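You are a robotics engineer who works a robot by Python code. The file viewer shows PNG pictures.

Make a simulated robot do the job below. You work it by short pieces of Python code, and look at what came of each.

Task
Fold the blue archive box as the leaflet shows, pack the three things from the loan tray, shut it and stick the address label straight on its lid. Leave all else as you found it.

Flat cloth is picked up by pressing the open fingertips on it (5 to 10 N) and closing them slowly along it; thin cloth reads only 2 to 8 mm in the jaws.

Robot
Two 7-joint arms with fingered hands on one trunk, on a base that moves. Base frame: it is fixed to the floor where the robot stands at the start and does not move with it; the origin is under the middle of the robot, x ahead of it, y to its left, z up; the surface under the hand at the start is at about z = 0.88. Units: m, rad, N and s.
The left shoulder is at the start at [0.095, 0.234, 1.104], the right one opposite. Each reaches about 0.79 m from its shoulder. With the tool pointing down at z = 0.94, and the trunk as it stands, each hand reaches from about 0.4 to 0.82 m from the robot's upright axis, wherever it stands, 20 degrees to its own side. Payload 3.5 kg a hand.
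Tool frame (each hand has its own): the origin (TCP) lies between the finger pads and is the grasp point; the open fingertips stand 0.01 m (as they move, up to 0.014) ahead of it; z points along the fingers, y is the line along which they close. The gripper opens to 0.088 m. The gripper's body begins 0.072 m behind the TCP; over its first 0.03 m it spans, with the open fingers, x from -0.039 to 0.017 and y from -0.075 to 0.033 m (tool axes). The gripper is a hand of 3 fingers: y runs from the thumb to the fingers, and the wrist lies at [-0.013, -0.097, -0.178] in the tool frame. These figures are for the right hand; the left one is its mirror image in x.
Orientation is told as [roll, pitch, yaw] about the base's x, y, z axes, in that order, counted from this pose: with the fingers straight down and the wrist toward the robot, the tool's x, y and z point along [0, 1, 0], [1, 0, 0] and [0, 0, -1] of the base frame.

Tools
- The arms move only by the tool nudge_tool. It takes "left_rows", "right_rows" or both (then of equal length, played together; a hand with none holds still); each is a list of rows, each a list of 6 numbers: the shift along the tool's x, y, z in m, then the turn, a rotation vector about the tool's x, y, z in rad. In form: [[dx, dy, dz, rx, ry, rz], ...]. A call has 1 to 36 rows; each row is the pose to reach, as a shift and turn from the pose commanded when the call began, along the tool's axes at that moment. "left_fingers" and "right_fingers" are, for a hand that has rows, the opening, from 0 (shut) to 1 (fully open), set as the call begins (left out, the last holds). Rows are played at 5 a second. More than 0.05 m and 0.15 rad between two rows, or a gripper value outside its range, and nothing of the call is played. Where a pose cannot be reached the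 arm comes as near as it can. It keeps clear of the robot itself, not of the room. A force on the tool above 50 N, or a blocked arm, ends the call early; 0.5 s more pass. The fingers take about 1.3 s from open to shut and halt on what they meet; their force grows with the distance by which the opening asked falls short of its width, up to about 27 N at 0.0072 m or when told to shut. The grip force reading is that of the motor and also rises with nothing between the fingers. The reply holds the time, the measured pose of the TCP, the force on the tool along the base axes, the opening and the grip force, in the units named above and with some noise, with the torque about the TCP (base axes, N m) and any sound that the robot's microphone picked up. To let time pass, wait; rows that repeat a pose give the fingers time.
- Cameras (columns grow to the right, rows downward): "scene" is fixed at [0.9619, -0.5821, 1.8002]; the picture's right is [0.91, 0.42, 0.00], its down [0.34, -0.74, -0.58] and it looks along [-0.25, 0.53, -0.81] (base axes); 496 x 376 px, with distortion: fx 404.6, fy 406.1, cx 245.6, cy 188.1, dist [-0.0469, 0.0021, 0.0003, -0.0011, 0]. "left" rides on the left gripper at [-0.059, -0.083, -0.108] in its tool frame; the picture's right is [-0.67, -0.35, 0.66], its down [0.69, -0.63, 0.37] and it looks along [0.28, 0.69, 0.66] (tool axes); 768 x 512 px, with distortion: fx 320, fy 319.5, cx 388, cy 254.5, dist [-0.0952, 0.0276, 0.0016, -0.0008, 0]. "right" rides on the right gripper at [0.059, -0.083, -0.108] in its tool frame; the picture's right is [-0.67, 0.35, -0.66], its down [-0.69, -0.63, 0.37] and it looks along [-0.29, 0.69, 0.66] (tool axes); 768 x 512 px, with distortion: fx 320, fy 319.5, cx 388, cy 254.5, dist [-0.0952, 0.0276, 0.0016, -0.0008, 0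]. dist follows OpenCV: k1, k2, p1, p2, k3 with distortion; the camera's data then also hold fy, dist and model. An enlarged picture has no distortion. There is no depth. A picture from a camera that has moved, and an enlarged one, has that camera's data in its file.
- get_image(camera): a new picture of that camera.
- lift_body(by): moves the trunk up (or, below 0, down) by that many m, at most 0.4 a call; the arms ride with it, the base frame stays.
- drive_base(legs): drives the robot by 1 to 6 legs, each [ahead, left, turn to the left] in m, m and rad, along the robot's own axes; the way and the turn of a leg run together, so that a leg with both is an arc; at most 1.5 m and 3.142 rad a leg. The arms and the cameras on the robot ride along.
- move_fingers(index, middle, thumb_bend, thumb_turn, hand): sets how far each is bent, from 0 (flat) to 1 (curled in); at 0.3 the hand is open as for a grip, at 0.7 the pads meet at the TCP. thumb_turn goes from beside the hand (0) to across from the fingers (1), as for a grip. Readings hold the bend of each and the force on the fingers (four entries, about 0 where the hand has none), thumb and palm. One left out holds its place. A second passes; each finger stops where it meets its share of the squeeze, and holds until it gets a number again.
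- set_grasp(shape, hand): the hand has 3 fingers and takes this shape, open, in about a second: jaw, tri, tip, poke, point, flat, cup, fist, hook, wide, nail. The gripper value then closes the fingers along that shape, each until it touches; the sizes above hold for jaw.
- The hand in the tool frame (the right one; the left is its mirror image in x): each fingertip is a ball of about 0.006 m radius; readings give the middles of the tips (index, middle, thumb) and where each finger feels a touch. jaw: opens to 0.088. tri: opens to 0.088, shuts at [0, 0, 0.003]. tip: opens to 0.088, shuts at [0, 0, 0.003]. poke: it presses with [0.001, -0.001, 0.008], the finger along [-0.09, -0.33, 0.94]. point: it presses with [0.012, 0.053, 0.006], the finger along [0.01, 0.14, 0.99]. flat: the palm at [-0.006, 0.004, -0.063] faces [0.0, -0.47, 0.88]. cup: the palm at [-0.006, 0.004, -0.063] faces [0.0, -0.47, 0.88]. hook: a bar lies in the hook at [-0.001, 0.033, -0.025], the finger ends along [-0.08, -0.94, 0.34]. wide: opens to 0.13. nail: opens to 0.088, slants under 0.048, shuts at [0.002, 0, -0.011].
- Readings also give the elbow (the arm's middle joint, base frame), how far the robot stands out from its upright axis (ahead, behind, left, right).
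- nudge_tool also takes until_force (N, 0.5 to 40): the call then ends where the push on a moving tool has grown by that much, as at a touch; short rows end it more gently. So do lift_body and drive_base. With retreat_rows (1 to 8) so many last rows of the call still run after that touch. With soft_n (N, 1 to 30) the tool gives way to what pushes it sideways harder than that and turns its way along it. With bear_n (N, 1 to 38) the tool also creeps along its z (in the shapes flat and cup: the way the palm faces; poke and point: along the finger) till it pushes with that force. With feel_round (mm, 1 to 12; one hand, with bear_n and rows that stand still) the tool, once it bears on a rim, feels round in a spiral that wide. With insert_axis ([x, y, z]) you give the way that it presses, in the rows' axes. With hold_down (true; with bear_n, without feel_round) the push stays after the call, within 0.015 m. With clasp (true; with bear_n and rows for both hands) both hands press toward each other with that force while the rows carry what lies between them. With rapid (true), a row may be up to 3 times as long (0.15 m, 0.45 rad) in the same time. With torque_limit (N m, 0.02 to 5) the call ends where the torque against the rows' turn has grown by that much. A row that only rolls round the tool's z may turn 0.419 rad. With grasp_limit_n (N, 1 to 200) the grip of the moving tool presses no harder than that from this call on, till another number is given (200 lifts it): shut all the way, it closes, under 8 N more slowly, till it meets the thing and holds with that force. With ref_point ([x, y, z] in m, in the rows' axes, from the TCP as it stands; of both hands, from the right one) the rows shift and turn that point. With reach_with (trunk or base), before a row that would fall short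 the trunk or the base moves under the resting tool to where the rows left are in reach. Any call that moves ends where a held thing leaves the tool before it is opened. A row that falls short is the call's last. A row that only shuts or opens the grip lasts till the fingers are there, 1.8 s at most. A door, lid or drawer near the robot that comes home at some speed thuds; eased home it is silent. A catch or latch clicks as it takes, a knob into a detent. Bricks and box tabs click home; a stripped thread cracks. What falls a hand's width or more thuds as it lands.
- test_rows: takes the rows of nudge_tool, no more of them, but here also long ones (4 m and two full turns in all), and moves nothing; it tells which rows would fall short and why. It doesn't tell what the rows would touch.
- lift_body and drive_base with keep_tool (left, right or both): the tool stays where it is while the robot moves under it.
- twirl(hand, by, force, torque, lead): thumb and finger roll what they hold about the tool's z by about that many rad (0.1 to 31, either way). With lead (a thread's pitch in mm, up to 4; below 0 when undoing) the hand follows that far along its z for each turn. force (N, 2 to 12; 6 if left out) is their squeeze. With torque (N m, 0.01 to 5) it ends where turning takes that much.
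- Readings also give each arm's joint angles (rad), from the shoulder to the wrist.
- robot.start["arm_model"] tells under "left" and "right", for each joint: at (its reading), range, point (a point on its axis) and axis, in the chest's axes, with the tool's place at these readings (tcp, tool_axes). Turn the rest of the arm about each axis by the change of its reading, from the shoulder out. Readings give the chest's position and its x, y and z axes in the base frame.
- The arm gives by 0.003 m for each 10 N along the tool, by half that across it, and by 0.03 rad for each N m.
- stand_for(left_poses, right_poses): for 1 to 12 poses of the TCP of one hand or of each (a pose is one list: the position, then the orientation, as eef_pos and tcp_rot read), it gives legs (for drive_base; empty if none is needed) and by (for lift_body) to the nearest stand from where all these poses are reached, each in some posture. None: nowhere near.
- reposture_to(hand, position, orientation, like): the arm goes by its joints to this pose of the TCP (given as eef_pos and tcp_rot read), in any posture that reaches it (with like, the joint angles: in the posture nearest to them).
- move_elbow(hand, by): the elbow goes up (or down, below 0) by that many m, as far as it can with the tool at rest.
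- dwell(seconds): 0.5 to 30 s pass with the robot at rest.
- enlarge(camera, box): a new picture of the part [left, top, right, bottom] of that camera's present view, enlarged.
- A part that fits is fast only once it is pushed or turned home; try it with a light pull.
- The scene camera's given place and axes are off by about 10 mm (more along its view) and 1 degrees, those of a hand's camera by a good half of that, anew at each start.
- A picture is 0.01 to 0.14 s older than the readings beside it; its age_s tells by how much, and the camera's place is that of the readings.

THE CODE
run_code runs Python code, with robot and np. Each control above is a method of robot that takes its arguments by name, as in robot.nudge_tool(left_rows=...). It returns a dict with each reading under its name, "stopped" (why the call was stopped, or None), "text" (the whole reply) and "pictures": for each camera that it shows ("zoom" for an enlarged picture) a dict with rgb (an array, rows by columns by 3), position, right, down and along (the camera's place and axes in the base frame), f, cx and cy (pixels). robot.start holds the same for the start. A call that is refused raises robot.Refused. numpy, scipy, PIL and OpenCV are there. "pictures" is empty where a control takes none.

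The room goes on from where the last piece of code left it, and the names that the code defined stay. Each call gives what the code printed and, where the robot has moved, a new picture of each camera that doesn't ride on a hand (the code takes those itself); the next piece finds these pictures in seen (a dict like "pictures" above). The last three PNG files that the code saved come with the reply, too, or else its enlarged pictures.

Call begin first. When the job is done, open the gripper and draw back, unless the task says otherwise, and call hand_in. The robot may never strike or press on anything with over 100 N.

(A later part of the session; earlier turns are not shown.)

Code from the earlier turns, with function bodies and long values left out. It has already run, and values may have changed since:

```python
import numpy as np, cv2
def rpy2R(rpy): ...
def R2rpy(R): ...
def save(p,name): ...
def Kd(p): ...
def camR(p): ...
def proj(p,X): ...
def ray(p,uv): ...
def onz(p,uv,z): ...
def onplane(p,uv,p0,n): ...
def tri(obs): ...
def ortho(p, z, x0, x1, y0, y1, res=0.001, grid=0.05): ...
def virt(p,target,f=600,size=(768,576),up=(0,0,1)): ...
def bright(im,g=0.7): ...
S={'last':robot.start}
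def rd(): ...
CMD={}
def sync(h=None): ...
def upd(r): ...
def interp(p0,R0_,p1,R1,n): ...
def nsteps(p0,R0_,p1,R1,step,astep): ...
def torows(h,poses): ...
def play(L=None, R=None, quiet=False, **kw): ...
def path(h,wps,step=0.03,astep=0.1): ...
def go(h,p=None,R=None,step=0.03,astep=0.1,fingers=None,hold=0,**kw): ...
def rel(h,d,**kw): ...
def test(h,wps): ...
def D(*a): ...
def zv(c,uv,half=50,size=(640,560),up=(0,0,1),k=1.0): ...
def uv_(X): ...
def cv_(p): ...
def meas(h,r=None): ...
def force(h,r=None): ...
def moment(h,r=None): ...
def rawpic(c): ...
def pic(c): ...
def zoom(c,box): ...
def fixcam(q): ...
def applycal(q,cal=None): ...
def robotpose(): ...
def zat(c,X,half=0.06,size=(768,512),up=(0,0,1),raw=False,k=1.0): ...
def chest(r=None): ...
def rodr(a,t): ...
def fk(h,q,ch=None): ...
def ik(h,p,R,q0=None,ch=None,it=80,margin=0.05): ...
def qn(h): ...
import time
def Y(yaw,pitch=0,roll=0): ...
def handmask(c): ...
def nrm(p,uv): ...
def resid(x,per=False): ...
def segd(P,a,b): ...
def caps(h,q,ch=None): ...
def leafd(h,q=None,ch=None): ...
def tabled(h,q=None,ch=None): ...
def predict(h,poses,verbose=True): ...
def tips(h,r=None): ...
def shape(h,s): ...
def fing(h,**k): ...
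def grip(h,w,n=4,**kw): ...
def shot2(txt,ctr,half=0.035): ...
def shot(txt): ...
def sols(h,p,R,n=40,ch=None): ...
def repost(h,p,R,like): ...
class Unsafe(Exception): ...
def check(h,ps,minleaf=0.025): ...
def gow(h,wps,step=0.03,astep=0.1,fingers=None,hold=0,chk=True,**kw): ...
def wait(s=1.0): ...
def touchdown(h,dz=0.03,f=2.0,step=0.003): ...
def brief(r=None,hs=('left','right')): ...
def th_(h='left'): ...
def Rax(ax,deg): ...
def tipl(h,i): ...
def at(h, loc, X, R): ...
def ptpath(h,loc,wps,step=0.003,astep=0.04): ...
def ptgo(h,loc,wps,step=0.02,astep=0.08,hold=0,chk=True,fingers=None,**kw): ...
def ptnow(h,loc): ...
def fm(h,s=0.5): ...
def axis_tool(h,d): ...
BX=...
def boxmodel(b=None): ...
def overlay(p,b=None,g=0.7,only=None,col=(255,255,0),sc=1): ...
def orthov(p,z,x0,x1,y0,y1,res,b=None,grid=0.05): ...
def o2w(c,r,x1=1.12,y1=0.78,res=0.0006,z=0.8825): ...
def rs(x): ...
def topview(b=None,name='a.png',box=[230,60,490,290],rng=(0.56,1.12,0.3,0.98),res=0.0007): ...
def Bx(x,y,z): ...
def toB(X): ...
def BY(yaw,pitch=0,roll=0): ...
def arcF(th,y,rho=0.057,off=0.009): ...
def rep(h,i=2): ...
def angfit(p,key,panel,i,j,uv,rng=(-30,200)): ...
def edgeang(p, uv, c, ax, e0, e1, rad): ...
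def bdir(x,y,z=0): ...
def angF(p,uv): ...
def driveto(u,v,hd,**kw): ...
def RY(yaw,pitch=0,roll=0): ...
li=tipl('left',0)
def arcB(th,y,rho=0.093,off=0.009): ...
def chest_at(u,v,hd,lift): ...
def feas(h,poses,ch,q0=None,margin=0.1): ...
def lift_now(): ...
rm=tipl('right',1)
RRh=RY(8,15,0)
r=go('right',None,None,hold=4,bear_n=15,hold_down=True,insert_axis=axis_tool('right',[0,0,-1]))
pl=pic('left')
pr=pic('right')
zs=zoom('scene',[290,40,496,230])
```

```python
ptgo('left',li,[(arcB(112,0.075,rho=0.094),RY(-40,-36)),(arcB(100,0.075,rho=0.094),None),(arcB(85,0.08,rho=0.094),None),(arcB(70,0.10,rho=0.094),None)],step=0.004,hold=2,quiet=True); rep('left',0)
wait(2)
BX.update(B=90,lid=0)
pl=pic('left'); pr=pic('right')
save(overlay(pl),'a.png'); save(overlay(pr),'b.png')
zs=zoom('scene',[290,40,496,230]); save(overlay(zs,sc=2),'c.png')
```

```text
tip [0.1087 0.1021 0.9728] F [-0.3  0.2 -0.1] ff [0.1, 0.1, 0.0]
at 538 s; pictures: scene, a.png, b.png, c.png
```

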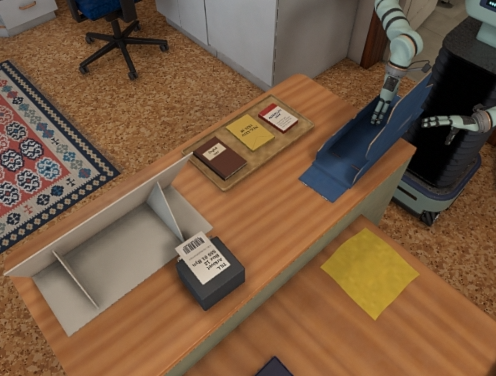

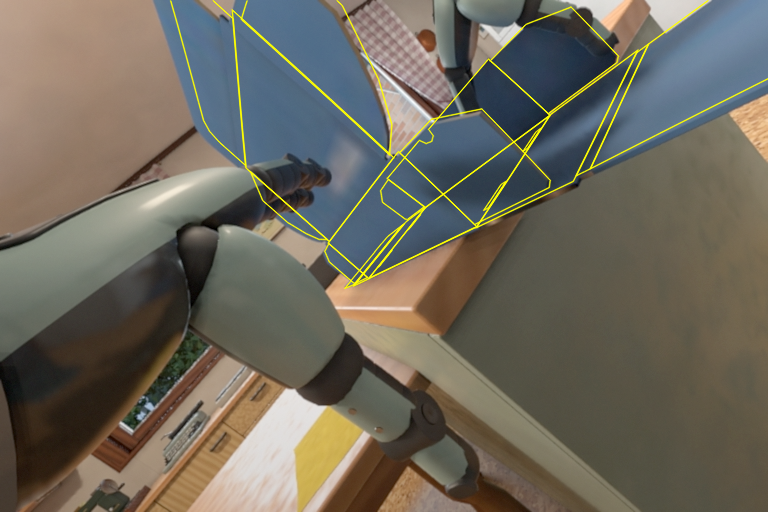

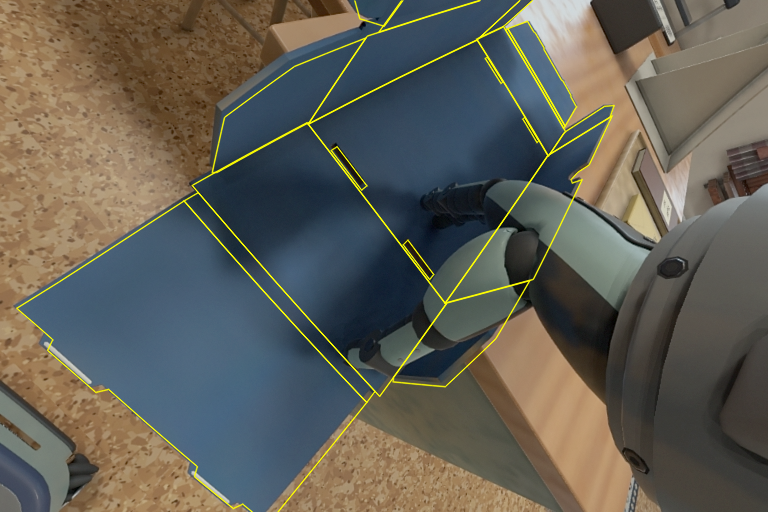

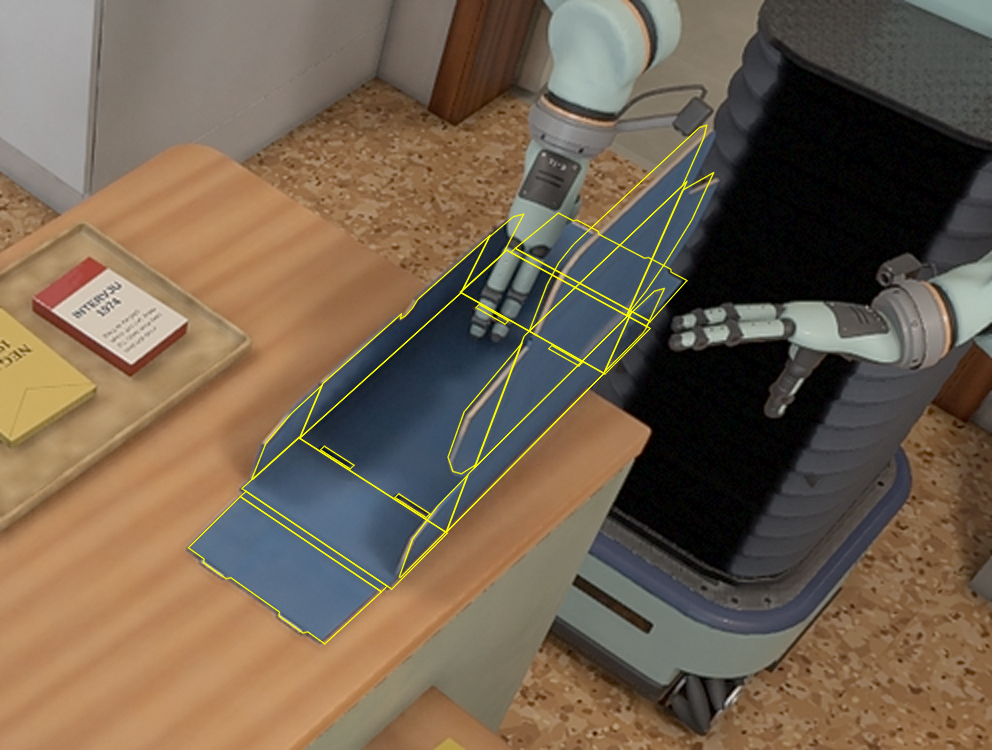

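```python
BX.update(B=89,lid=0)
ptgo('left',li,[(Bx(0.18,0.16,1.05),RY(-20,-30))],quiet=True)
sync('right'); rel('right',[0,0,0.12],step=0.015,quiet=True)
shape('left','jaw'); shape('right','jaw')
go('right',[0.58,0.95,1.25],RY(5,0),quiet=True)
go('left',[1.0,0.95,1.25],RY(-5,0),quiet=True)
print(S['last']['left_joint angles'],S['last']['right_joint angles'],S['last']['left_fingertips'],S['last']['right_fingertips'])
driveto(0.35,1.28,-88)
driveto(0.35,1.28,0)
driveto(0.09,1.20,0)
driveto(0.09,0.66,0)
driveto(0.112,0.64,0)
HD=0
r=upd(robot.lift_body(by=-0.04)); sync(); print(lift_now()); brief()
save(overlay(pic('left')),'a.png'); save(overlay(pic('right')),'b.png')
```

```text
!off right 0.0155 0.046
[2.649, 1.356, -2.016, 1.89, 2.22, -1.381, 1.295] [1.871, 1.342, -1.005, 1.845, 2.25, -1.948, 1.477] [[-0.0047, 0.0473, 0.003], [0.009, 0.0505, 0.0033], [-0.0002, -0.0498, 0.0018]] [[0.0052, 0.049, 0.0022], [-0.0093, 0.0499, 0.0023], [-0.0004, -0.0493, 0.0007]]
robot [  0.349   1.273 -87.721] 
robot [ 0.348  1.281 -0.059] 
robot [ 0.097  1.202 -0.231] 
robot [0.095 0.646 0.17 ] 
robot [0.108 0.637 0.113] 
0.032
  l p [0.5821 0.8443 1.2131] rpy [ 0.1 -0.1 -3.3] F [-0.4  0.  -0.4] w 0.0846 ff [0.0, 0.0, 0.0, 0.0] 
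  r p [0.582  0.43   1.2097] rpy [-0.3  2.5  7.3] F [-0.2  0.  -0.3] w 0.0819 ff [0.0, 0.0, 0.0, 0.0]
at 567 s; pictures: scene, a.png, b.png
```

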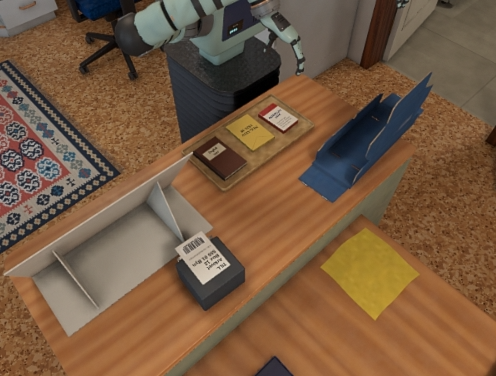

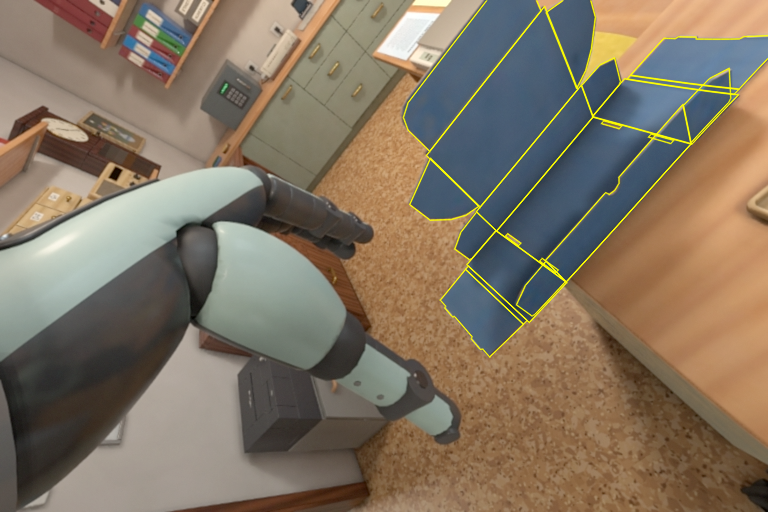

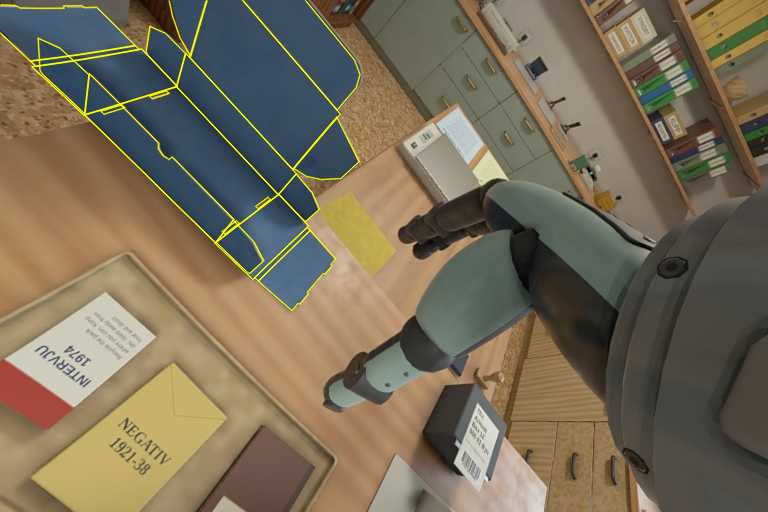

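```python
grip('left',0.55,quiet=True)
RG=BY(0,5)
gow('left',[(Bx(-0.075,0.035,1.03),RG),(Bx(-0.062,0.035,0.975),RG)],quiet=True); print(S['last']['left_joint angles'])
save(overlay(pic('left')),'a.png')
go('left',Bx(-0.0635,0.035,0.928),RG,step=0.008,until_force=3)
r=grip('left',0.0,n=8,grasp_limit_n=12); print(toB(tips('left')))
save(overlay(pic('left')),'b.png')
```

```text
[1.937, 0.778, -1.651, 1.66, 1.681, -1.4, 1.868]
  l p [0.6777 0.6951 0.9254] rpy [0.2 5.1 4.1] F [ 0.2 -1.1  0.2] w 0.0496 ff [0.0, 0.1, 0.1, 0.0] 
  l p [0.6765 0.6966 0.9253] rpy [0.2 5.1 4.1] F [-0.  -0.4 -1. ] w 0.0 ff [8.1, 2.6, 10.5, 0.0]  touch [[0.6767, 0.6904, 0.9207], [0.6758, 0.7064, 0.9216], [0.6733, 0.6963, 0.9223]]
[[-0.0601  0.032   0.9212]
 [-0.0592  0.0478  0.9221]
 [-0.0712  0.0371  0.9239]]
at 581 s; pictures: scene, a.png, b.png
```

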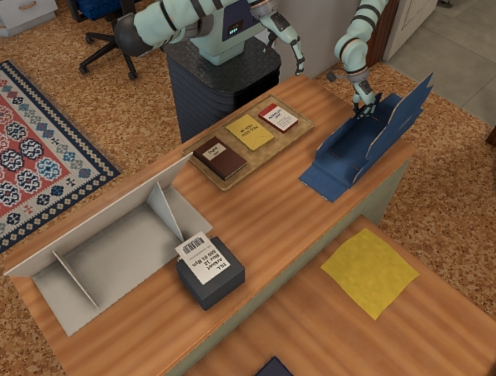

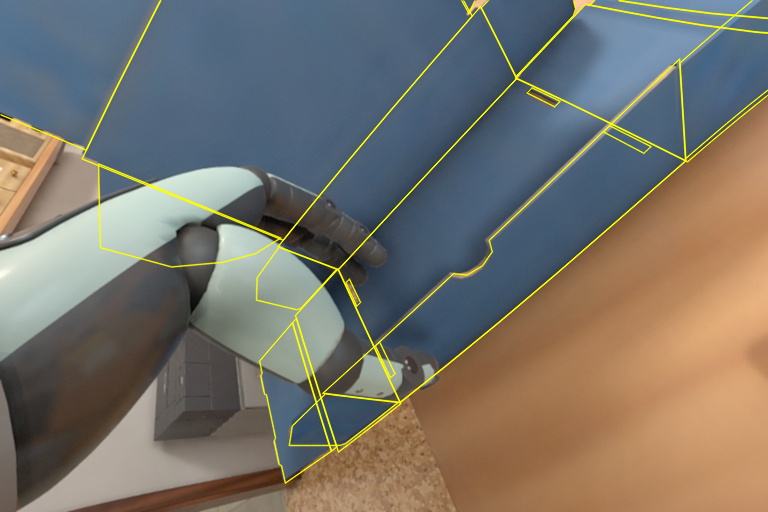

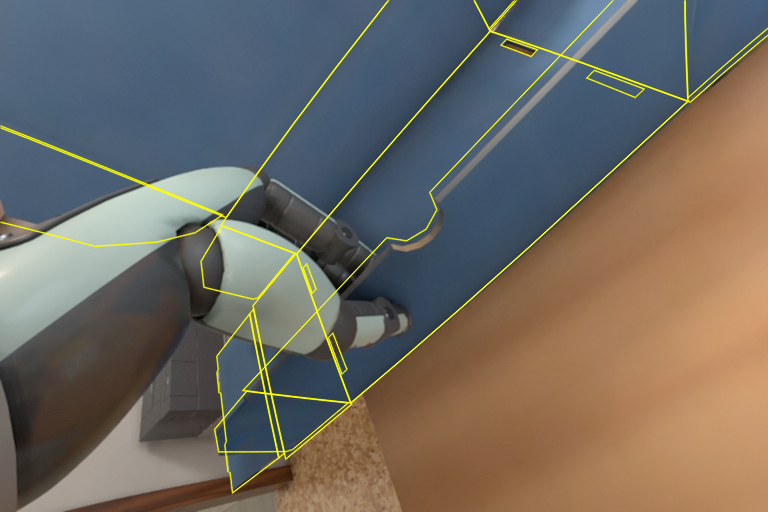

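```python
def movebox(h,u,v,yaw,dz=0.0,step=0.005,**kw):
    p,R=CMD[h]; loc=toB(p); dy=yaw-BX['yaw']; BX.update(u=u,v=v,yaw=yaw)
    return go(h,Bx(loc[0],loc[1],p[2]+dz),Rax([0,0,1],dy)@R,step=step,astep=0.02,**kw)
r=movebox('left',0.690,0.615,0.0,hold=2)
grip('left',0.5,n=6,quiet=True)
rel('left',[-0.01,0,0.07],step=0.015,quiet=True)
go('left',Bx(-0.08,0.20,1.03),Y(-20,10),quiet=True)
go('right',Bx(-0.08,-0.15,1.03),Y(20,10),quiet=True); print(leafd('right'))
pl=pic('left'); pr=pic('right')
save(overlay(pl,sc=1.4),'a.png'); save(overlay(pr,sc=1.4),'b.png')
```

```text
l p [0.6271 0.652  0.9257] rpy [0.2 5.3 0.1] F [0.3 0.2 0. ] w 0.0 ff [8.7, 1.7, 10.5, 0.0]  touch [[0.6265, 0.6472, 0.9216], [0.627, 0.6611, 0.9227], [0.6242, 0.652, 0.9237]]
(0.153, 'fore')
at 594 s; pictures: scene, a.png, b.png
```

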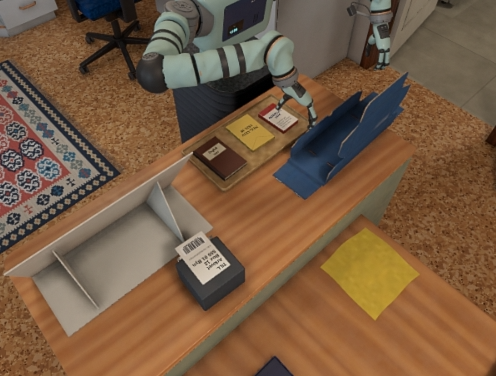

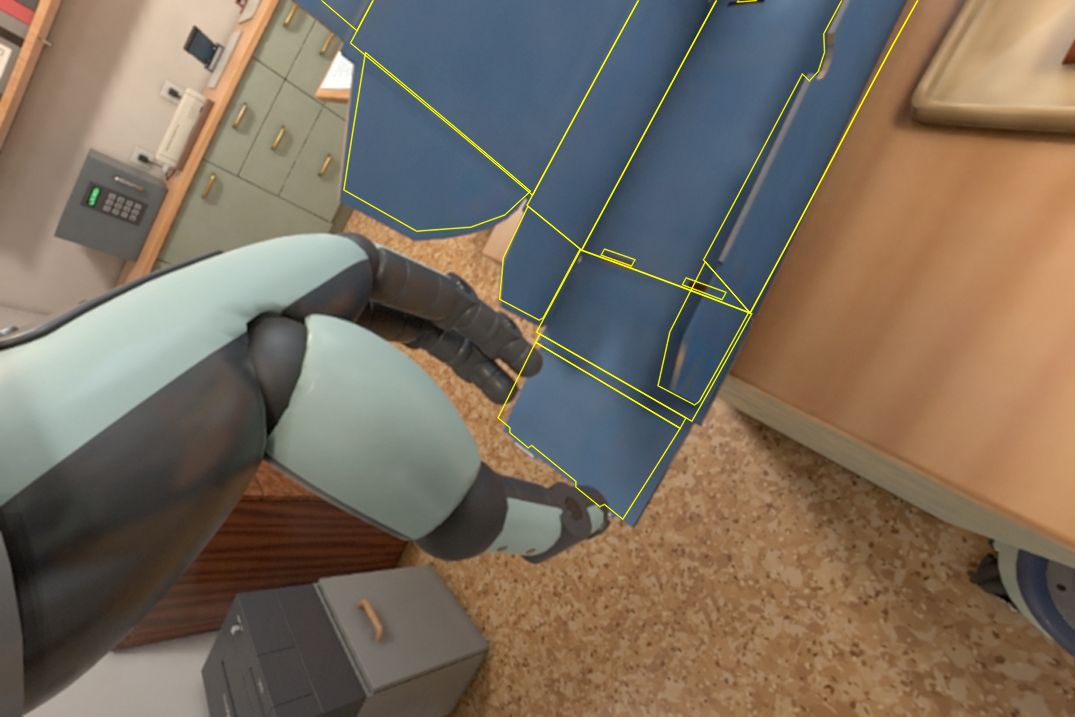

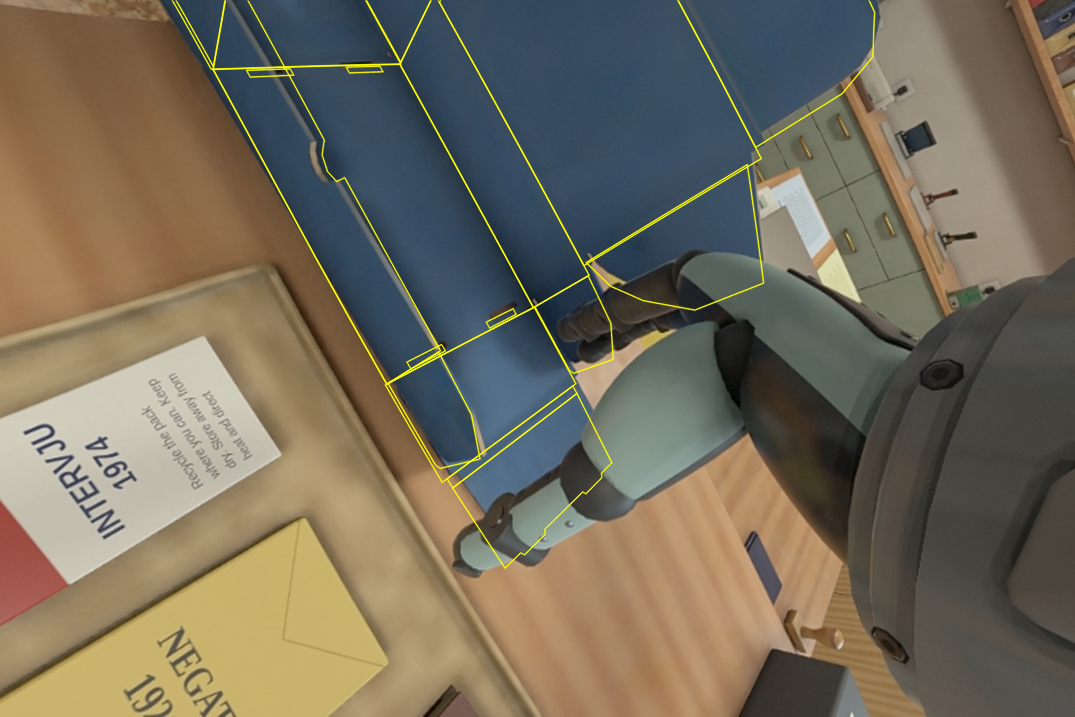

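```python
lib10=r'''
from scipy.optimize import minimize
def masks(p):
    a=p['rgb'].astype(int); r,g,b=a[...,0],a[...,1],a[...,2]
    blue=(b>r*1.3+4)&(b>g*1.12+2)&(b>25)
    wood=(r>b*1.45+8)&(r>g*1.08)
    return blue,wood
def sil(p,b,P=None):
    P=P or boxmodel(b); TT=boxmodel.T; H,Wd=p['rgb'].shape[:2]
    im=np.zeros((H,Wd),np.uint8); M=p.setdefault('_M',camR(p)); K,d=Kd(p); o=p['position']
    for n,pts in P.items():
        if n.startswith('slot'): continue
        nz=TT[n][:3,2]
        q=(pts[:,None,:]+(np.roll(pts,-1,0)-pts)[:,None,:]*np.array([0,.25,.5,.75])[None,:,None]).reshape(-1,3)
        for off in (0.0,-0.0015,-0.003):
            Xc=(q+nz*off-o)@M.T
            if (Xc[:,2]<0.01).all(): continue
            z=np.maximum(Xc[:,2],0.01); x=Xc[:,0]/z; y=Xc[:,1]/z; r2=np.minimum(x*x+y*y,2.6)
            k=1+d[0]*r2+d[1]*r2*r2
            uv=np.clip(np.c_[K[0,0]*x*k+K[0,2],K[1,1]*y*k+K[1,2]],-20000,20000)
            cv2.fillPoly(im,[(uv*16).astype(np.int32)],255,cv2.LINE_8,4)
    return im
def fitbox(pics,keys,b0=None,iters=6,band=25,verbose=True):
    b=dict(b0 or BX); data=[]
    for p in pics:
        blue,wood=masks(p); s=sil(p,b)
        near=cv2.dilate(s,np.ones((2*band+1,2*band+1),np.uint8))>0
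        w=(blue&near).astype(np.float32)-(wood&near).astype(np.float32)
        data.append((p,w))
    def score(bb):
        P=boxmodel(bb); return sum(float(w[sil(p,bb,P)>0].sum()) for p,w in data)
    st={k:(0.002 if k in 'uvz' else 0.7 if k in('yaw','pitch','roll') else 4.0) for k in keys}
    best=score(b)
    for it in range(iters):
        for rep_ in range(3):
            ch=False
            for k in keys:
                for sg in (1,-1):
                    moved=False
                    while True:
                        c=dict(b); c[k]+=sg*st[k]; s=score(c)
                        if s>best+0.5: b=c; best=s; moved=ch=True
                        else: break
                    if moved: break
            if not ch: break
        for k in st: st[k]*=0.55
    if verbose: print({k:round(b[k],4 if k in 'uvz' else 1) for k in keys})
    return b
SBOX=[270,50,470,230]
def views(cams=('left','right','scene')):
    return [zoom('scene',SBOX) if c=='scene' else pic(c) for c in cams]
def show(ps,b=None):
    for p,n in zip(ps,'abc'): save(overlay(p,b,sc=2 if p['cam']=='scene' else 1.3),n+'.png')
'''
open('lib10.py','w').write(lib10); exec(lib10)
t0=time.time(); VW=views(); BX.update(yaw=1.0,v=0.617,F=94)
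b=fitbox(VW,['u','v','yaw','F','B','lid']); print(time.time()-t0); BX.update(b); show(VW)
```

```text
{'u': 0.692, 'v': 0.617, 'yaw': 2.2, 'F': 94, 'B': 89.4, 'lid': -3.2}
9.18712568283081
at 596 s; pictures: a.png, b.png, c.png
```

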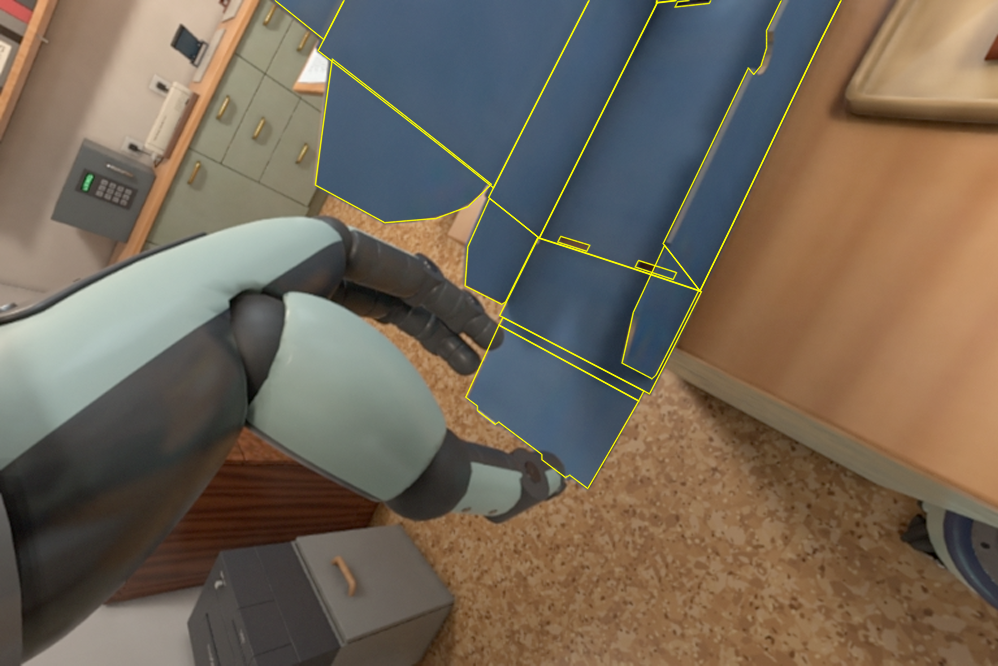

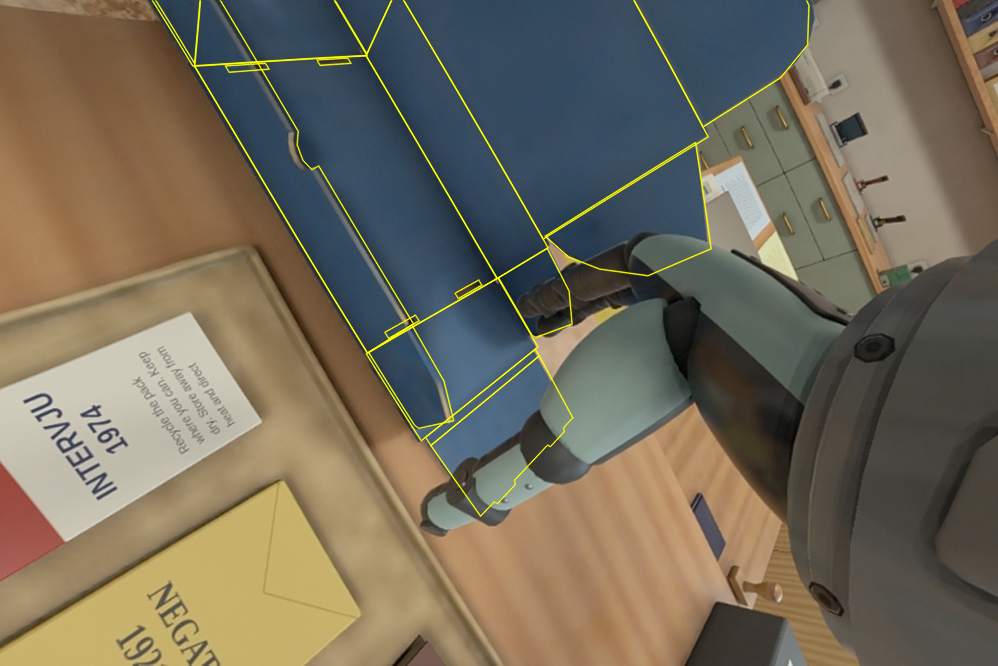

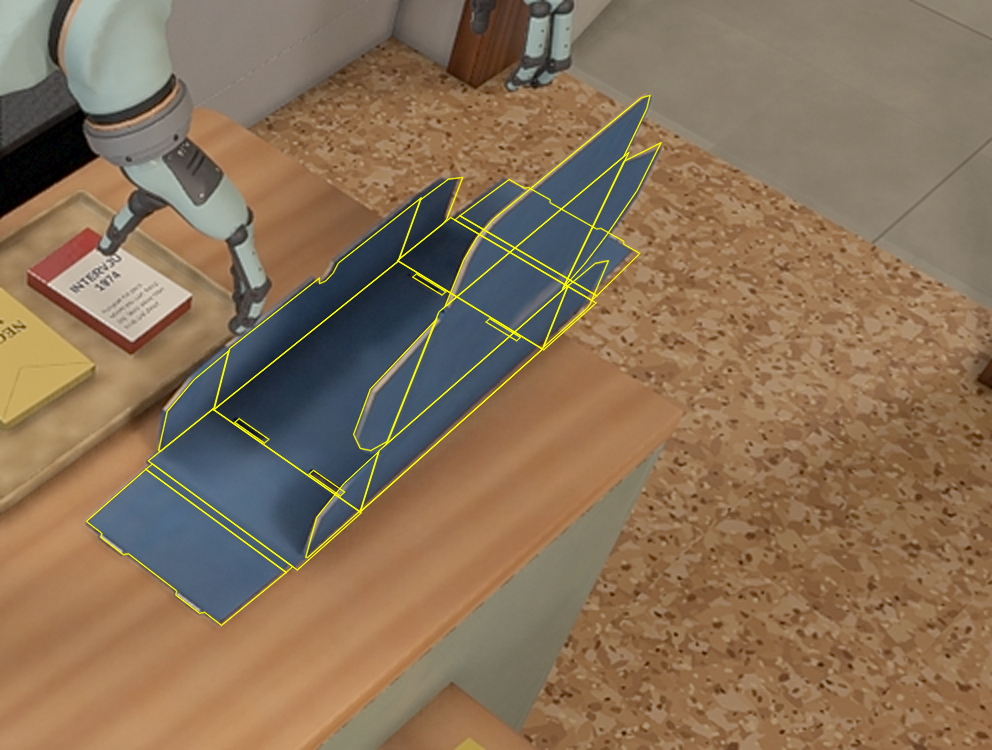

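```python
lib11=r'''
def chain(base,tip,L,bulge):
    base=np.array(base,float); tip=np.array(tip,float); c=tip-base; d=np.linalg.norm(c); e=c/d
    n=np.array(bulge,float); n=n-(n@e)*e; n/=np.linalg.norm(n)
    def pts(ph):
        a=np.array([0,-ph,-2*ph]); P=np.vstack([[0,0],np.cumsum(np.c_[np.cos(a),np.sin(a)]*np.array(L)[:,None],0)]); return P
    ph=0.0
    while ph<1.6 and np.linalg.norm(pts(ph)[-1])>d: ph+=0.03
    P=pts(ph); a=np.arctan2(P[-1][1],P[-1][0]); Rm=np.array([[np.cos(-a),-np.sin(-a)],[np.sin(-a),np.cos(-a)]]); P=P@Rm.T; P*=d/P[-1][0]
    return base+P[:,:1]*e+P[:,1:]*n
def handsph(h,ft=None):
    ft=np.array(ft if ft is not None else S['last'][h+'_fingertips'],float).copy(); sx=1 if h=='right' else -1
    ft[:,0]*=sx; out=[]
    def seg(a,b,r0,r1,n,name):
        for t in np.linspace(0,1,n): out.append((np.array(a)+(np.array(b)-np.array(a))*t,r0+(r1-r0)*t,name))
    for i,(base,L,bl,nm) in enumerate((((0.004,0.031,-0.070),(0.040,0.022,0.015),(0,1,0.6),'idx'),((-0.013,0.033,-0.072),(0.043,0.024,0.015),(0,1,0.6),'mid'),((0.003,-0.020,-0.098),(0.052,0.034,0.02),(0,-1,0.3),'th'))):
        P=chain(base,ft[i],L,bl); rr=(0.013,0.010,0.0075,0.006) if i==2 else (0.008,0.0075,0.007,0.006)
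        for k in range(3): seg(P[k],P[k+1],rr[k],rr[k+1],6,nm+str(k))
    for x in (-0.015,0.002): seg((x,0.022,-0.08),(x*0.6-0.004,-0.035,-0.115),0.012,0.018,7,'palm')
    seg((-0.013,-0.045,-0.115),(-0.013,-0.097,-0.178),0.034,0.036,5,'wrist')
    seg((0.059,-0.088,-0.113),(0.02,-0.07,-0.135),0.018,0.008,4,'cam')
    C=np.array([o[0] for o in out]); C[:,0]*=sx
    return C,np.array([o[1] for o in out]),[o[2] for o in out]
def polyd(X,pts):
    n=np.cross(pts[1]-pts[0],pts[2]-pts[1]); k=2
    while np.linalg.norm(n)<1e-9: n=np.cross(pts[1]-pts[0],pts[k+1]-pts[1]); k+=1
    n/=np.linalg.norm(n); e1=(pts[1]-pts[0]); e1/=np.linalg.norm(e1); e2=np.cross(n,e1)
    P2=np.c_[(pts-pts[0])@e1,(pts-pts[0])@e2].astype(np.float32)*1000; Xr=X-pts[0]
    din=np.array([cv2.pointPolygonTest(P2,(float(a)*1000,float(b)*1000),True) for a,b in zip(Xr@e1,Xr@e2)])/1000
    return np.hypot(np.maximum(-din,0),Xr@n+0.0)
def clear(h,pose,b=None,ft=None,lim=0.008,skip=()):
    C,r,nm=handsph(h,ft); X=pose[0]+C@pose[1].T; out={}
    P=boxmodel(b); TT=boxmodel.T
    for n,pts in P.items():
        if n.startswith('slot') or n in skip: continue
        d=polyd(X,pts-0.0015*TT[n][:3,2])-r-0.0015; i=d.argmin()
        if d[i]<lim: out[n]=(nm[i],round(float(d[i])*1000))
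    d=X[:,2]-r-0.88; d[(X[:,1]>0.765)|(X[:,0]>0.865)]=1; i=d.argmin()
    if d[i]<lim: out['table']=(nm[i],round(float(d[i])*1000))
    return out
def hh(pl,pr,ftl=None,ftr=None):
    C,r,n=handsph('left',ftl); C2,r2,n2=handsph('right',ftr)
    X=pl[0]+C@pl[1].T; X2=pr[0]+C2@pr[1].T
    d=np.linalg.norm(X[:,None]-X2[None],axis=2)-r[:,None]-r2[None]; i,j=np.unravel_index(d.argmin(),d.shape)
    return round(float(d[i,j])*1000),n[i],n2[j]
def BXw(**k): b=dict(BX); b.update(k); return b
def earpt(fb,s,ph,rho=0.048,off=0.010,h=0.037):
    # fb=-1 front, +1 back ; s=+1 left, -1 right
    t=np.radians(ph); al=np.array([-fb*np.sin(t),s*np.cos(t)]); ow=np.array([fb*np.cos(t),s*np.sin(t)])
    q=np.array([fb*0.0672,s*0.111])+rho*al+off*ow
    return Bx(q[0],q[1],0.883+h)
'''
open('lib11.py','w').write(lib11); exec(lib11)
grip('left',0.0,n=6,quiet=True,grasp_limit_n=12); grip('right',0.35,n=6,quiet=True)
print(S['last']['left_fingertips'],S['last']['right_fingertips'])
tb=np.array([0,0,0.002])
hold=(Bx(0.0,-0.045,0.891),BY(40,-1)); print(clear('right',hold))
plan=[(-25,0,20,-40),(0,0,20,-40),(30,-5,15,-32),(60,-15,10,-20),(90,-25,5,-5),(125,-30,0,0)]
for ph,yw,pt,rl in plan:
    pose=at('left',tb,earpt(1,1,ph),BY(yw,pt,rl)); print(ph,clear('left',pose,BXw(eBL=max(ph,0))),hh(pose,hold))
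print(test('left',[at('left',tb,earpt(1,1,ph),BY(yw,pt,rl)) for ph,yw,pt,rl in plan]))
```

```text
[[-0.0026, -0.0017, 0.0021], [0.0093, 0.0031, 0.0041], [0.0038, -0.0011, 0.0005]] [[0.0049, 0.0208, 0.0029], [-0.0093, 0.0214, 0.0032], [0.0003, -0.0222, 0.0021]]
{'base': ('mid2', -1), 'table': ('mid2', 2)}
-25 {'eBL': ('th1', 7)} (168, 'idx2', 'idx0')
0 {'eBL': ('th2', -8)} (170, 'idx2', 'idx0')
30 {'eBL': ('th1', -3)} (163, 'idx2', 'idx0')
60 {'eBL': ('idx2', -2), 'dL': ('palm', -5)} (147, 'idx2', 'idx0')
90 {'eBL': ('idx1', -6), 'dL': ('mid0', 0)} (120, 'idx0', 'idx0')
125 {'lid': ('mid0', 6), 'eBL': ('mid1', -8)} (87, 'idx0', 'idx0')
every row is in reach
left fingertips at the last pose, as now bent (base frame): [[0.922, 0.391, 0.918], [0.934, 0.396, 0.916], [0.927, 0.396, 0.919]]
at 605 s; pictures: scene
```

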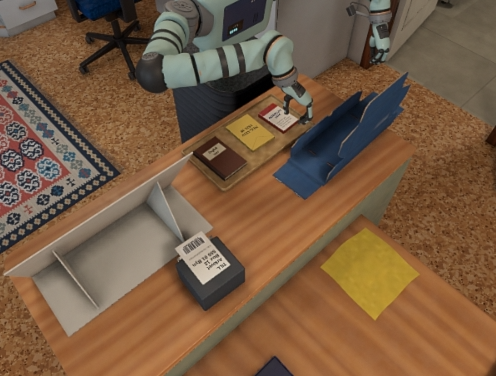

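```python
def gap(h,pose,b,panel,ft=None):
    C,r,nm=handsph(h,ft); X=pose[0]+C@pose[1].T; P=boxmodel(b); TT=boxmodel.T
    d=polyd(X,P[panel]-0.0015*TT[panel][:3,2])-r-0.0015; i=d.argmin(); return d[i],nm[i]
def contact(h,fn,b,panel,ft=None,o0=0.04):
    o=o0
    for k in range(25):
        d,n=gap(h,fn(o),b,panel,ft)
        if d<0.0003 or o<-0.005: break
        o-=max(d*0.8,0.0003)
    return fn(o),o,n
def earplan(h,fb,s,plan,rho=0.048,hh_=0.037,other=None):
    key='e'+('B' if fb>0 else 'F')+('L' if s>0 else 'R'); out=[]
    for ph,yw,pt,rl in plan:
        b=BXw(**{key:ph}); R=BY(yw,pt,rl)
        pose,o,n=contact(h,lambda o:at(h,tb,earpt(fb,s,ph,rho,o,hh_),R),b,key)
        out.append(pose)
        print(ph,round(o,3),n,clear(h,pose,b,skip=(key,)), '' if other is None else (hh(pose,other) if h=='left' else hh(other,pose)))
    return out
planBL=[(-12,0,20,-42),(10,0,20,-42),(30,0,12,-40),(50,0,5,-36),(70,0,0,-28),(90,-5,-5,-18),(110,-10,-10,-8),(124,-10,-10,0)]
ps=earplan('left',1,1,planBL,other=hold)
gow('right',[(Bx(-0.02,-0.06,1.0),hold[1]),(hold[0]+[0,0,0.014],hold[1])],quiet=True)
touchdown('right'); r=go('right',None,None,hold=4,bear_n=14,hold_down=True); print(leafd('right'))
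p0,R0_=ps[0]
gow('left',[(p0+bdir(-0.02,0.06,0.08),R0_),(p0+bdir(0,0.045,0.0),R0_)],quiet=True)
go('left',p0,R0_,step=0.005,until_force=3)
show(views())
```

```text
-12 0.025 th1 {} (172, 'idx2', 'idx0')
10 0.02 th1 {} (173, 'idx2', 'idx0')
30 0.015 th1 {} (166, 'idx2', 'idx0')
50 0.012 idx2 {} (155, 'idx2', 'idx0')
70 0.012 idx2 {} (142, 'idx2', 'idx0')
90 0.012 idx2 {} (126, 'idx2', 'idx0')
110 0.012 idx1 {} (107, 'cam', 'cam')
124 0.015 idx1 {} (80, 'cam', 'cam')
  r p [0.6967 0.5715 0.8932] rpy [ 0.  -0.6 42.3] F [-0.1  0.6  1.7] w 0.0315 ff [0.0, 0.0, 1.2, 0.1]  touch [None, None, [0.6761, 0.5572, 0.8838]]
  STOPPED: stopped in row 5 (right hand): the force on the tool changed by as much as was asked; the commanded pose now l
  r p [0.6968 0.5713 0.8932] rpy [ 0.  -0.2 42.4] F [-1.  -2.  14.2] w 0.0307 ff [0.1, 0.1, 15.5, 0.0]  touch [None, None, [0.6762, 0.5566, 0.8832]]
(0.125, 'fore')
  l p [0.7865 0.7754 0.9202] rpy [-42.1  19.8   2.7] F [-0.6 -0.  -0.1] w 0.0001 ff [0.0, 0.0, 0.0, 0.0]
at 616 s; pictures: scene, a.png, b.png, c.png
```

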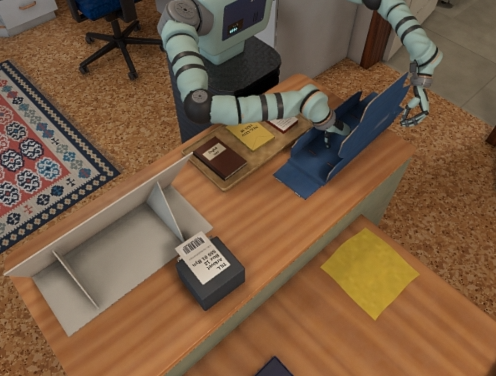

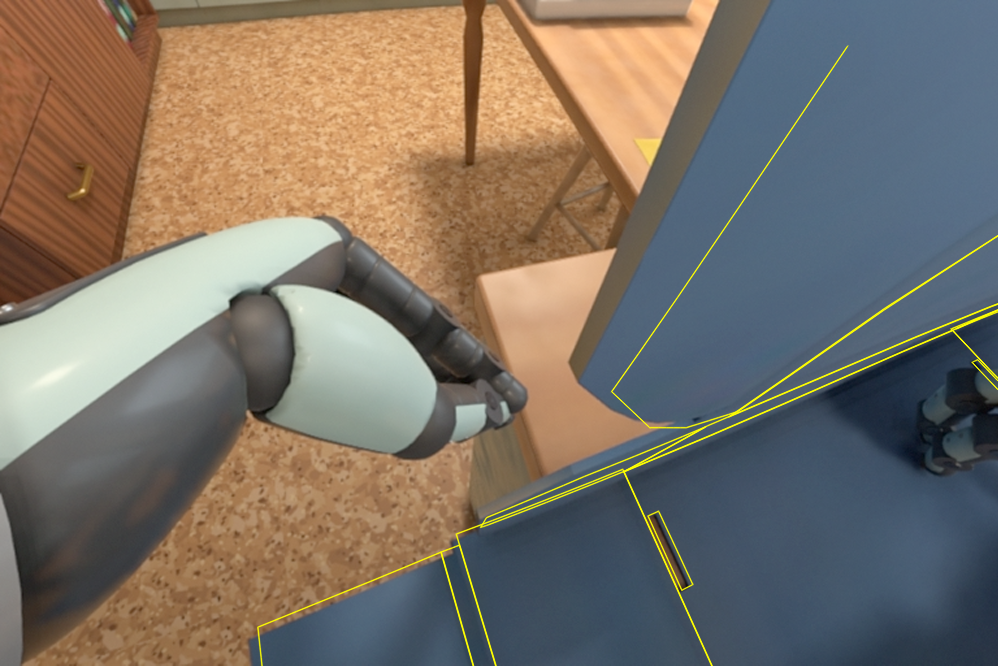

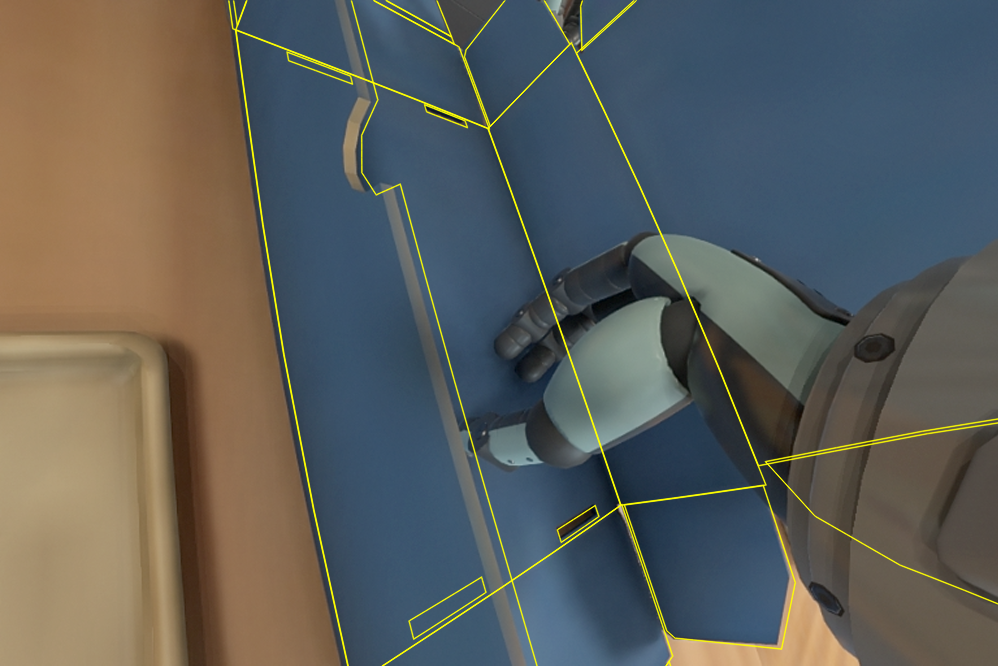

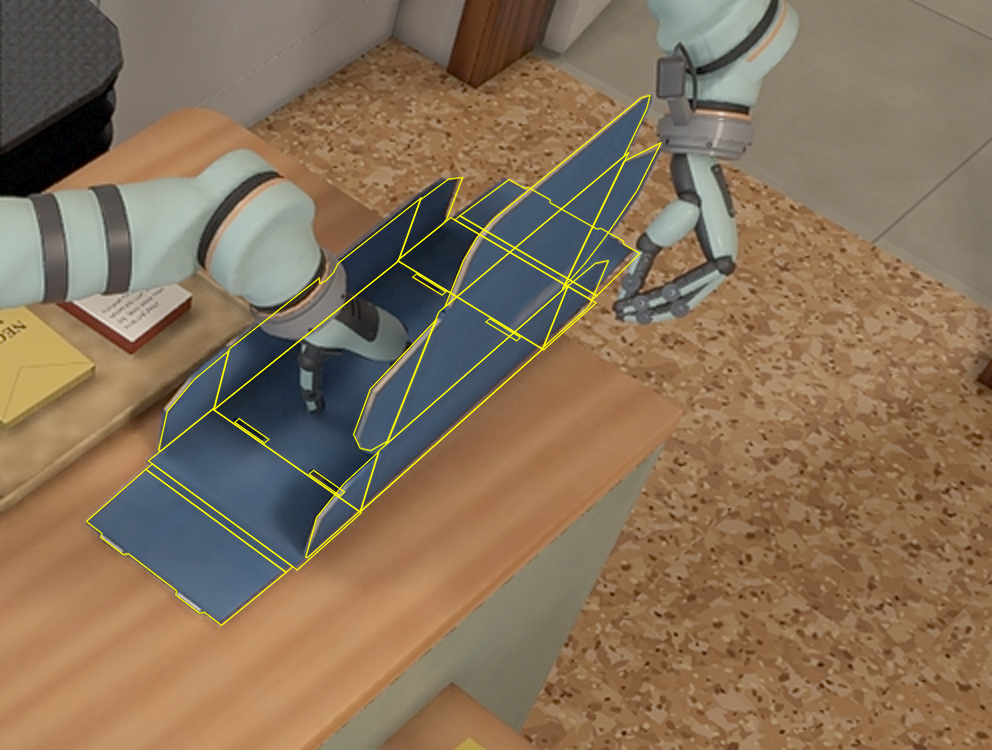

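```python
def sweep(h,poses,labels=None,step=0.004,astep=0.04,fmax=9):
    for k,(p,R) in enumerate(poses):
        r=go(h,p,R,step=step,astep=astep,hold=2,quiet=True)
        ff=r[h+'_finger forces']
        print(labels[k] if labels else k,'tcp',toB(meas(h)[0]),'F',force(h).round(1),'ff',[ff[0],ff[1],ff[4],ff[5]])
        if r['stopped'] or np.linalg.norm(force(h))>fmax: print('abort'); return False
    return True
sweep('left',ps[1:6],[p[0] for p in planBL[1:6]])
BX['eBL']=88
show(views())
```

```text
10 tcp [0.0789 0.1636 0.9198] F [0.7 0.2 0.5] ff [0.0, 0.0, 0.3, 0.1]
30 tcp [0.0566 0.1622 0.9207] F [-0.1  1.3 -0.4] ff [0.0, 0.0, 1.0, 0.0]
50 tcp [0.0386 0.1543 0.9198] F [0.5 0.9 0.1] ff [0.1, 0.0, 0.0, 0.0]
70 tcp [0.0245 0.1408 0.9201] F [ 0.4  1.4 -0.4] ff [0.0, 0.0, 0.0, 0.0]
90 tcp [0.0178 0.1256 0.92  ] F [-0.8  2.2 -0.7] ff [0.0, 0.1, 0.0, 0.0]
at 626 s; pictures: scene, a.png, b.png, c.png
```

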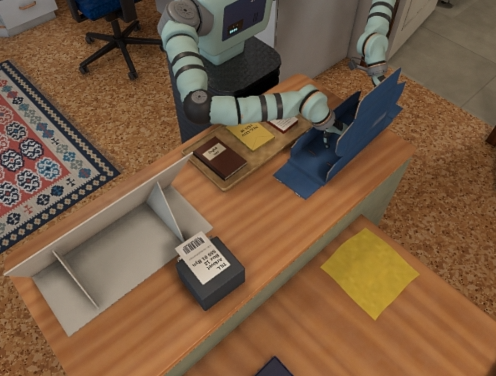

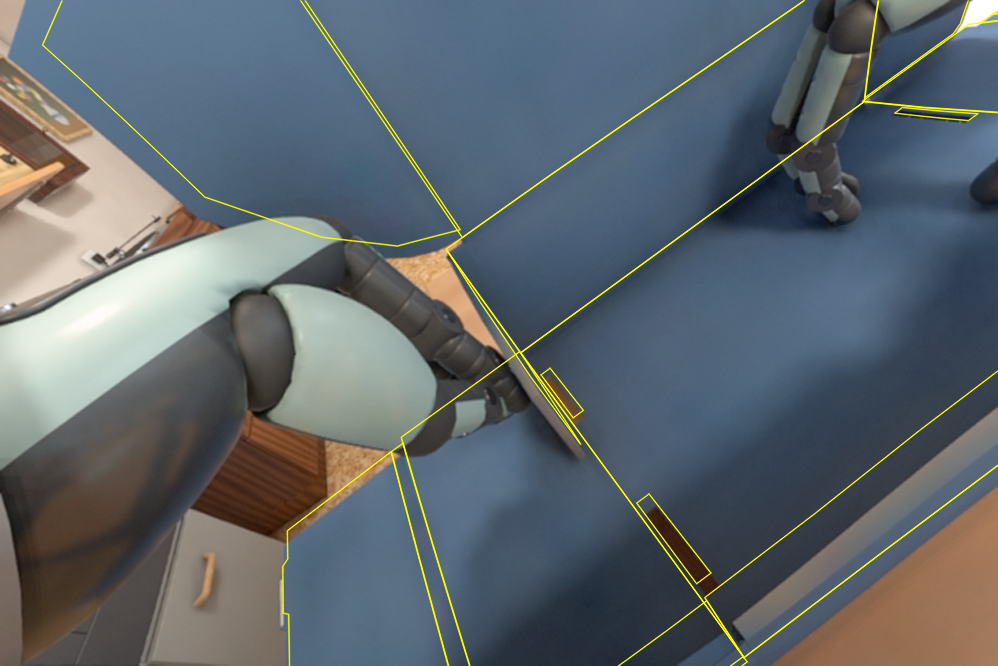

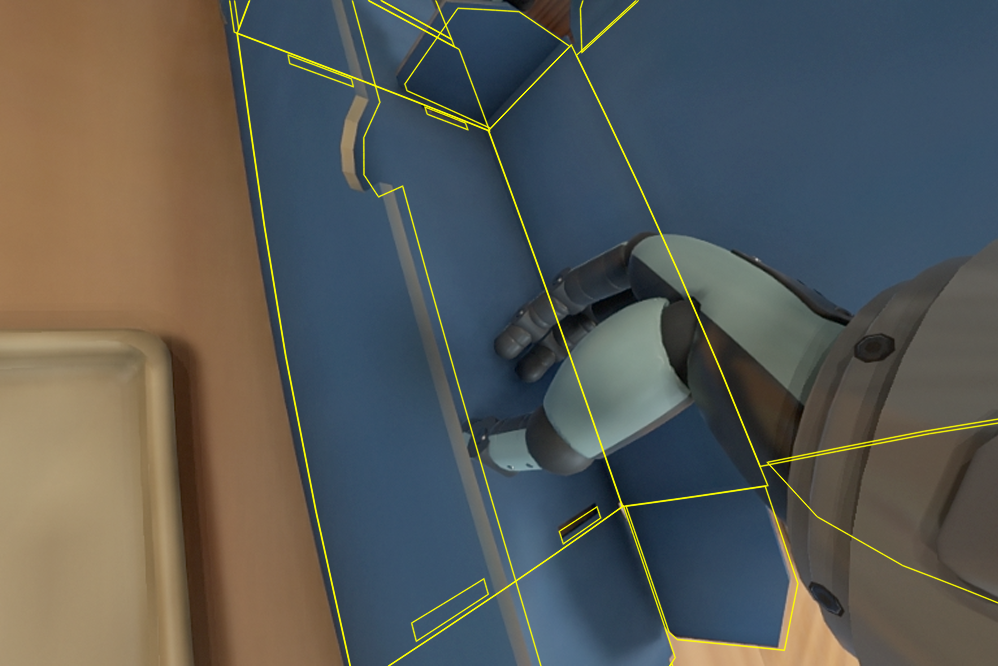

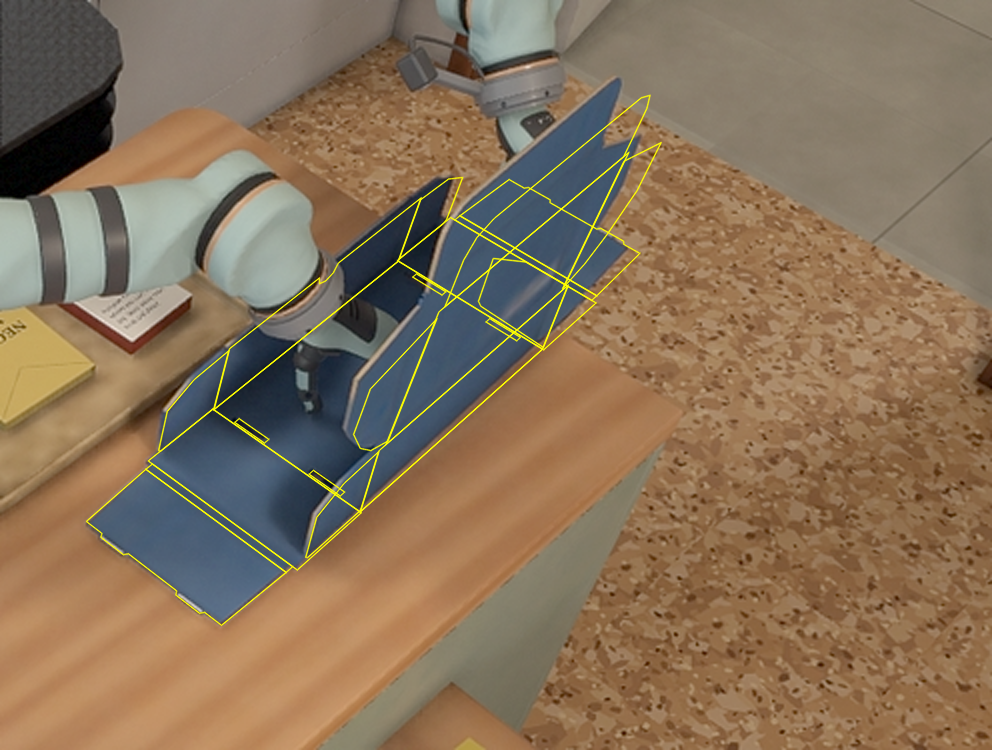

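```python
sweep('left',ps[6:8],[110,124]); BX['eBL']=124
pa=pic('left'); save(overlay(pa,sc=1.3),'a.png')
sweep('left',[ps[6],ps[5],(ps[5][0]+bdir(-0.005,0.025,0.01),ps[5][1])],[110,90,'off'])
wait(1.5); BX['eBL']=90
pl=pic('left'); save(overlay(pl,sc=1.3),'b.png'); pr=pic('right'); save(overlay(pr,sc=1.3),'c.png')
```

```text
110 tcp [0.016  0.1077 0.9205] F [-0.2  1.6  0.7] ff [0.1, 0.0, 0.0, 0.0]
124 tcp [0.0195 0.0971 0.9203] F [-0.7  1.7  0.6] ff [0.1, 2.6, 0.0, 0.1]
110 tcp [0.0175 0.107  0.9205] F [ 0.1  0.8 -0.2] ff [0.0, 0.0, 0.0, 0.0]
90 tcp [0.0187 0.1234 0.921 ] F [ 0.6 -0.4 -0.5] ff [0.0, 0.1, 0.0, 0.1]
off tcp [0.0146 0.149  0.9299] F [ 0.5 -0.2 -0.1] ff [0.1, 0.0, 0.0, 0.1]
at 639 s; pictures: scene, a.png, b.png, c.png
```

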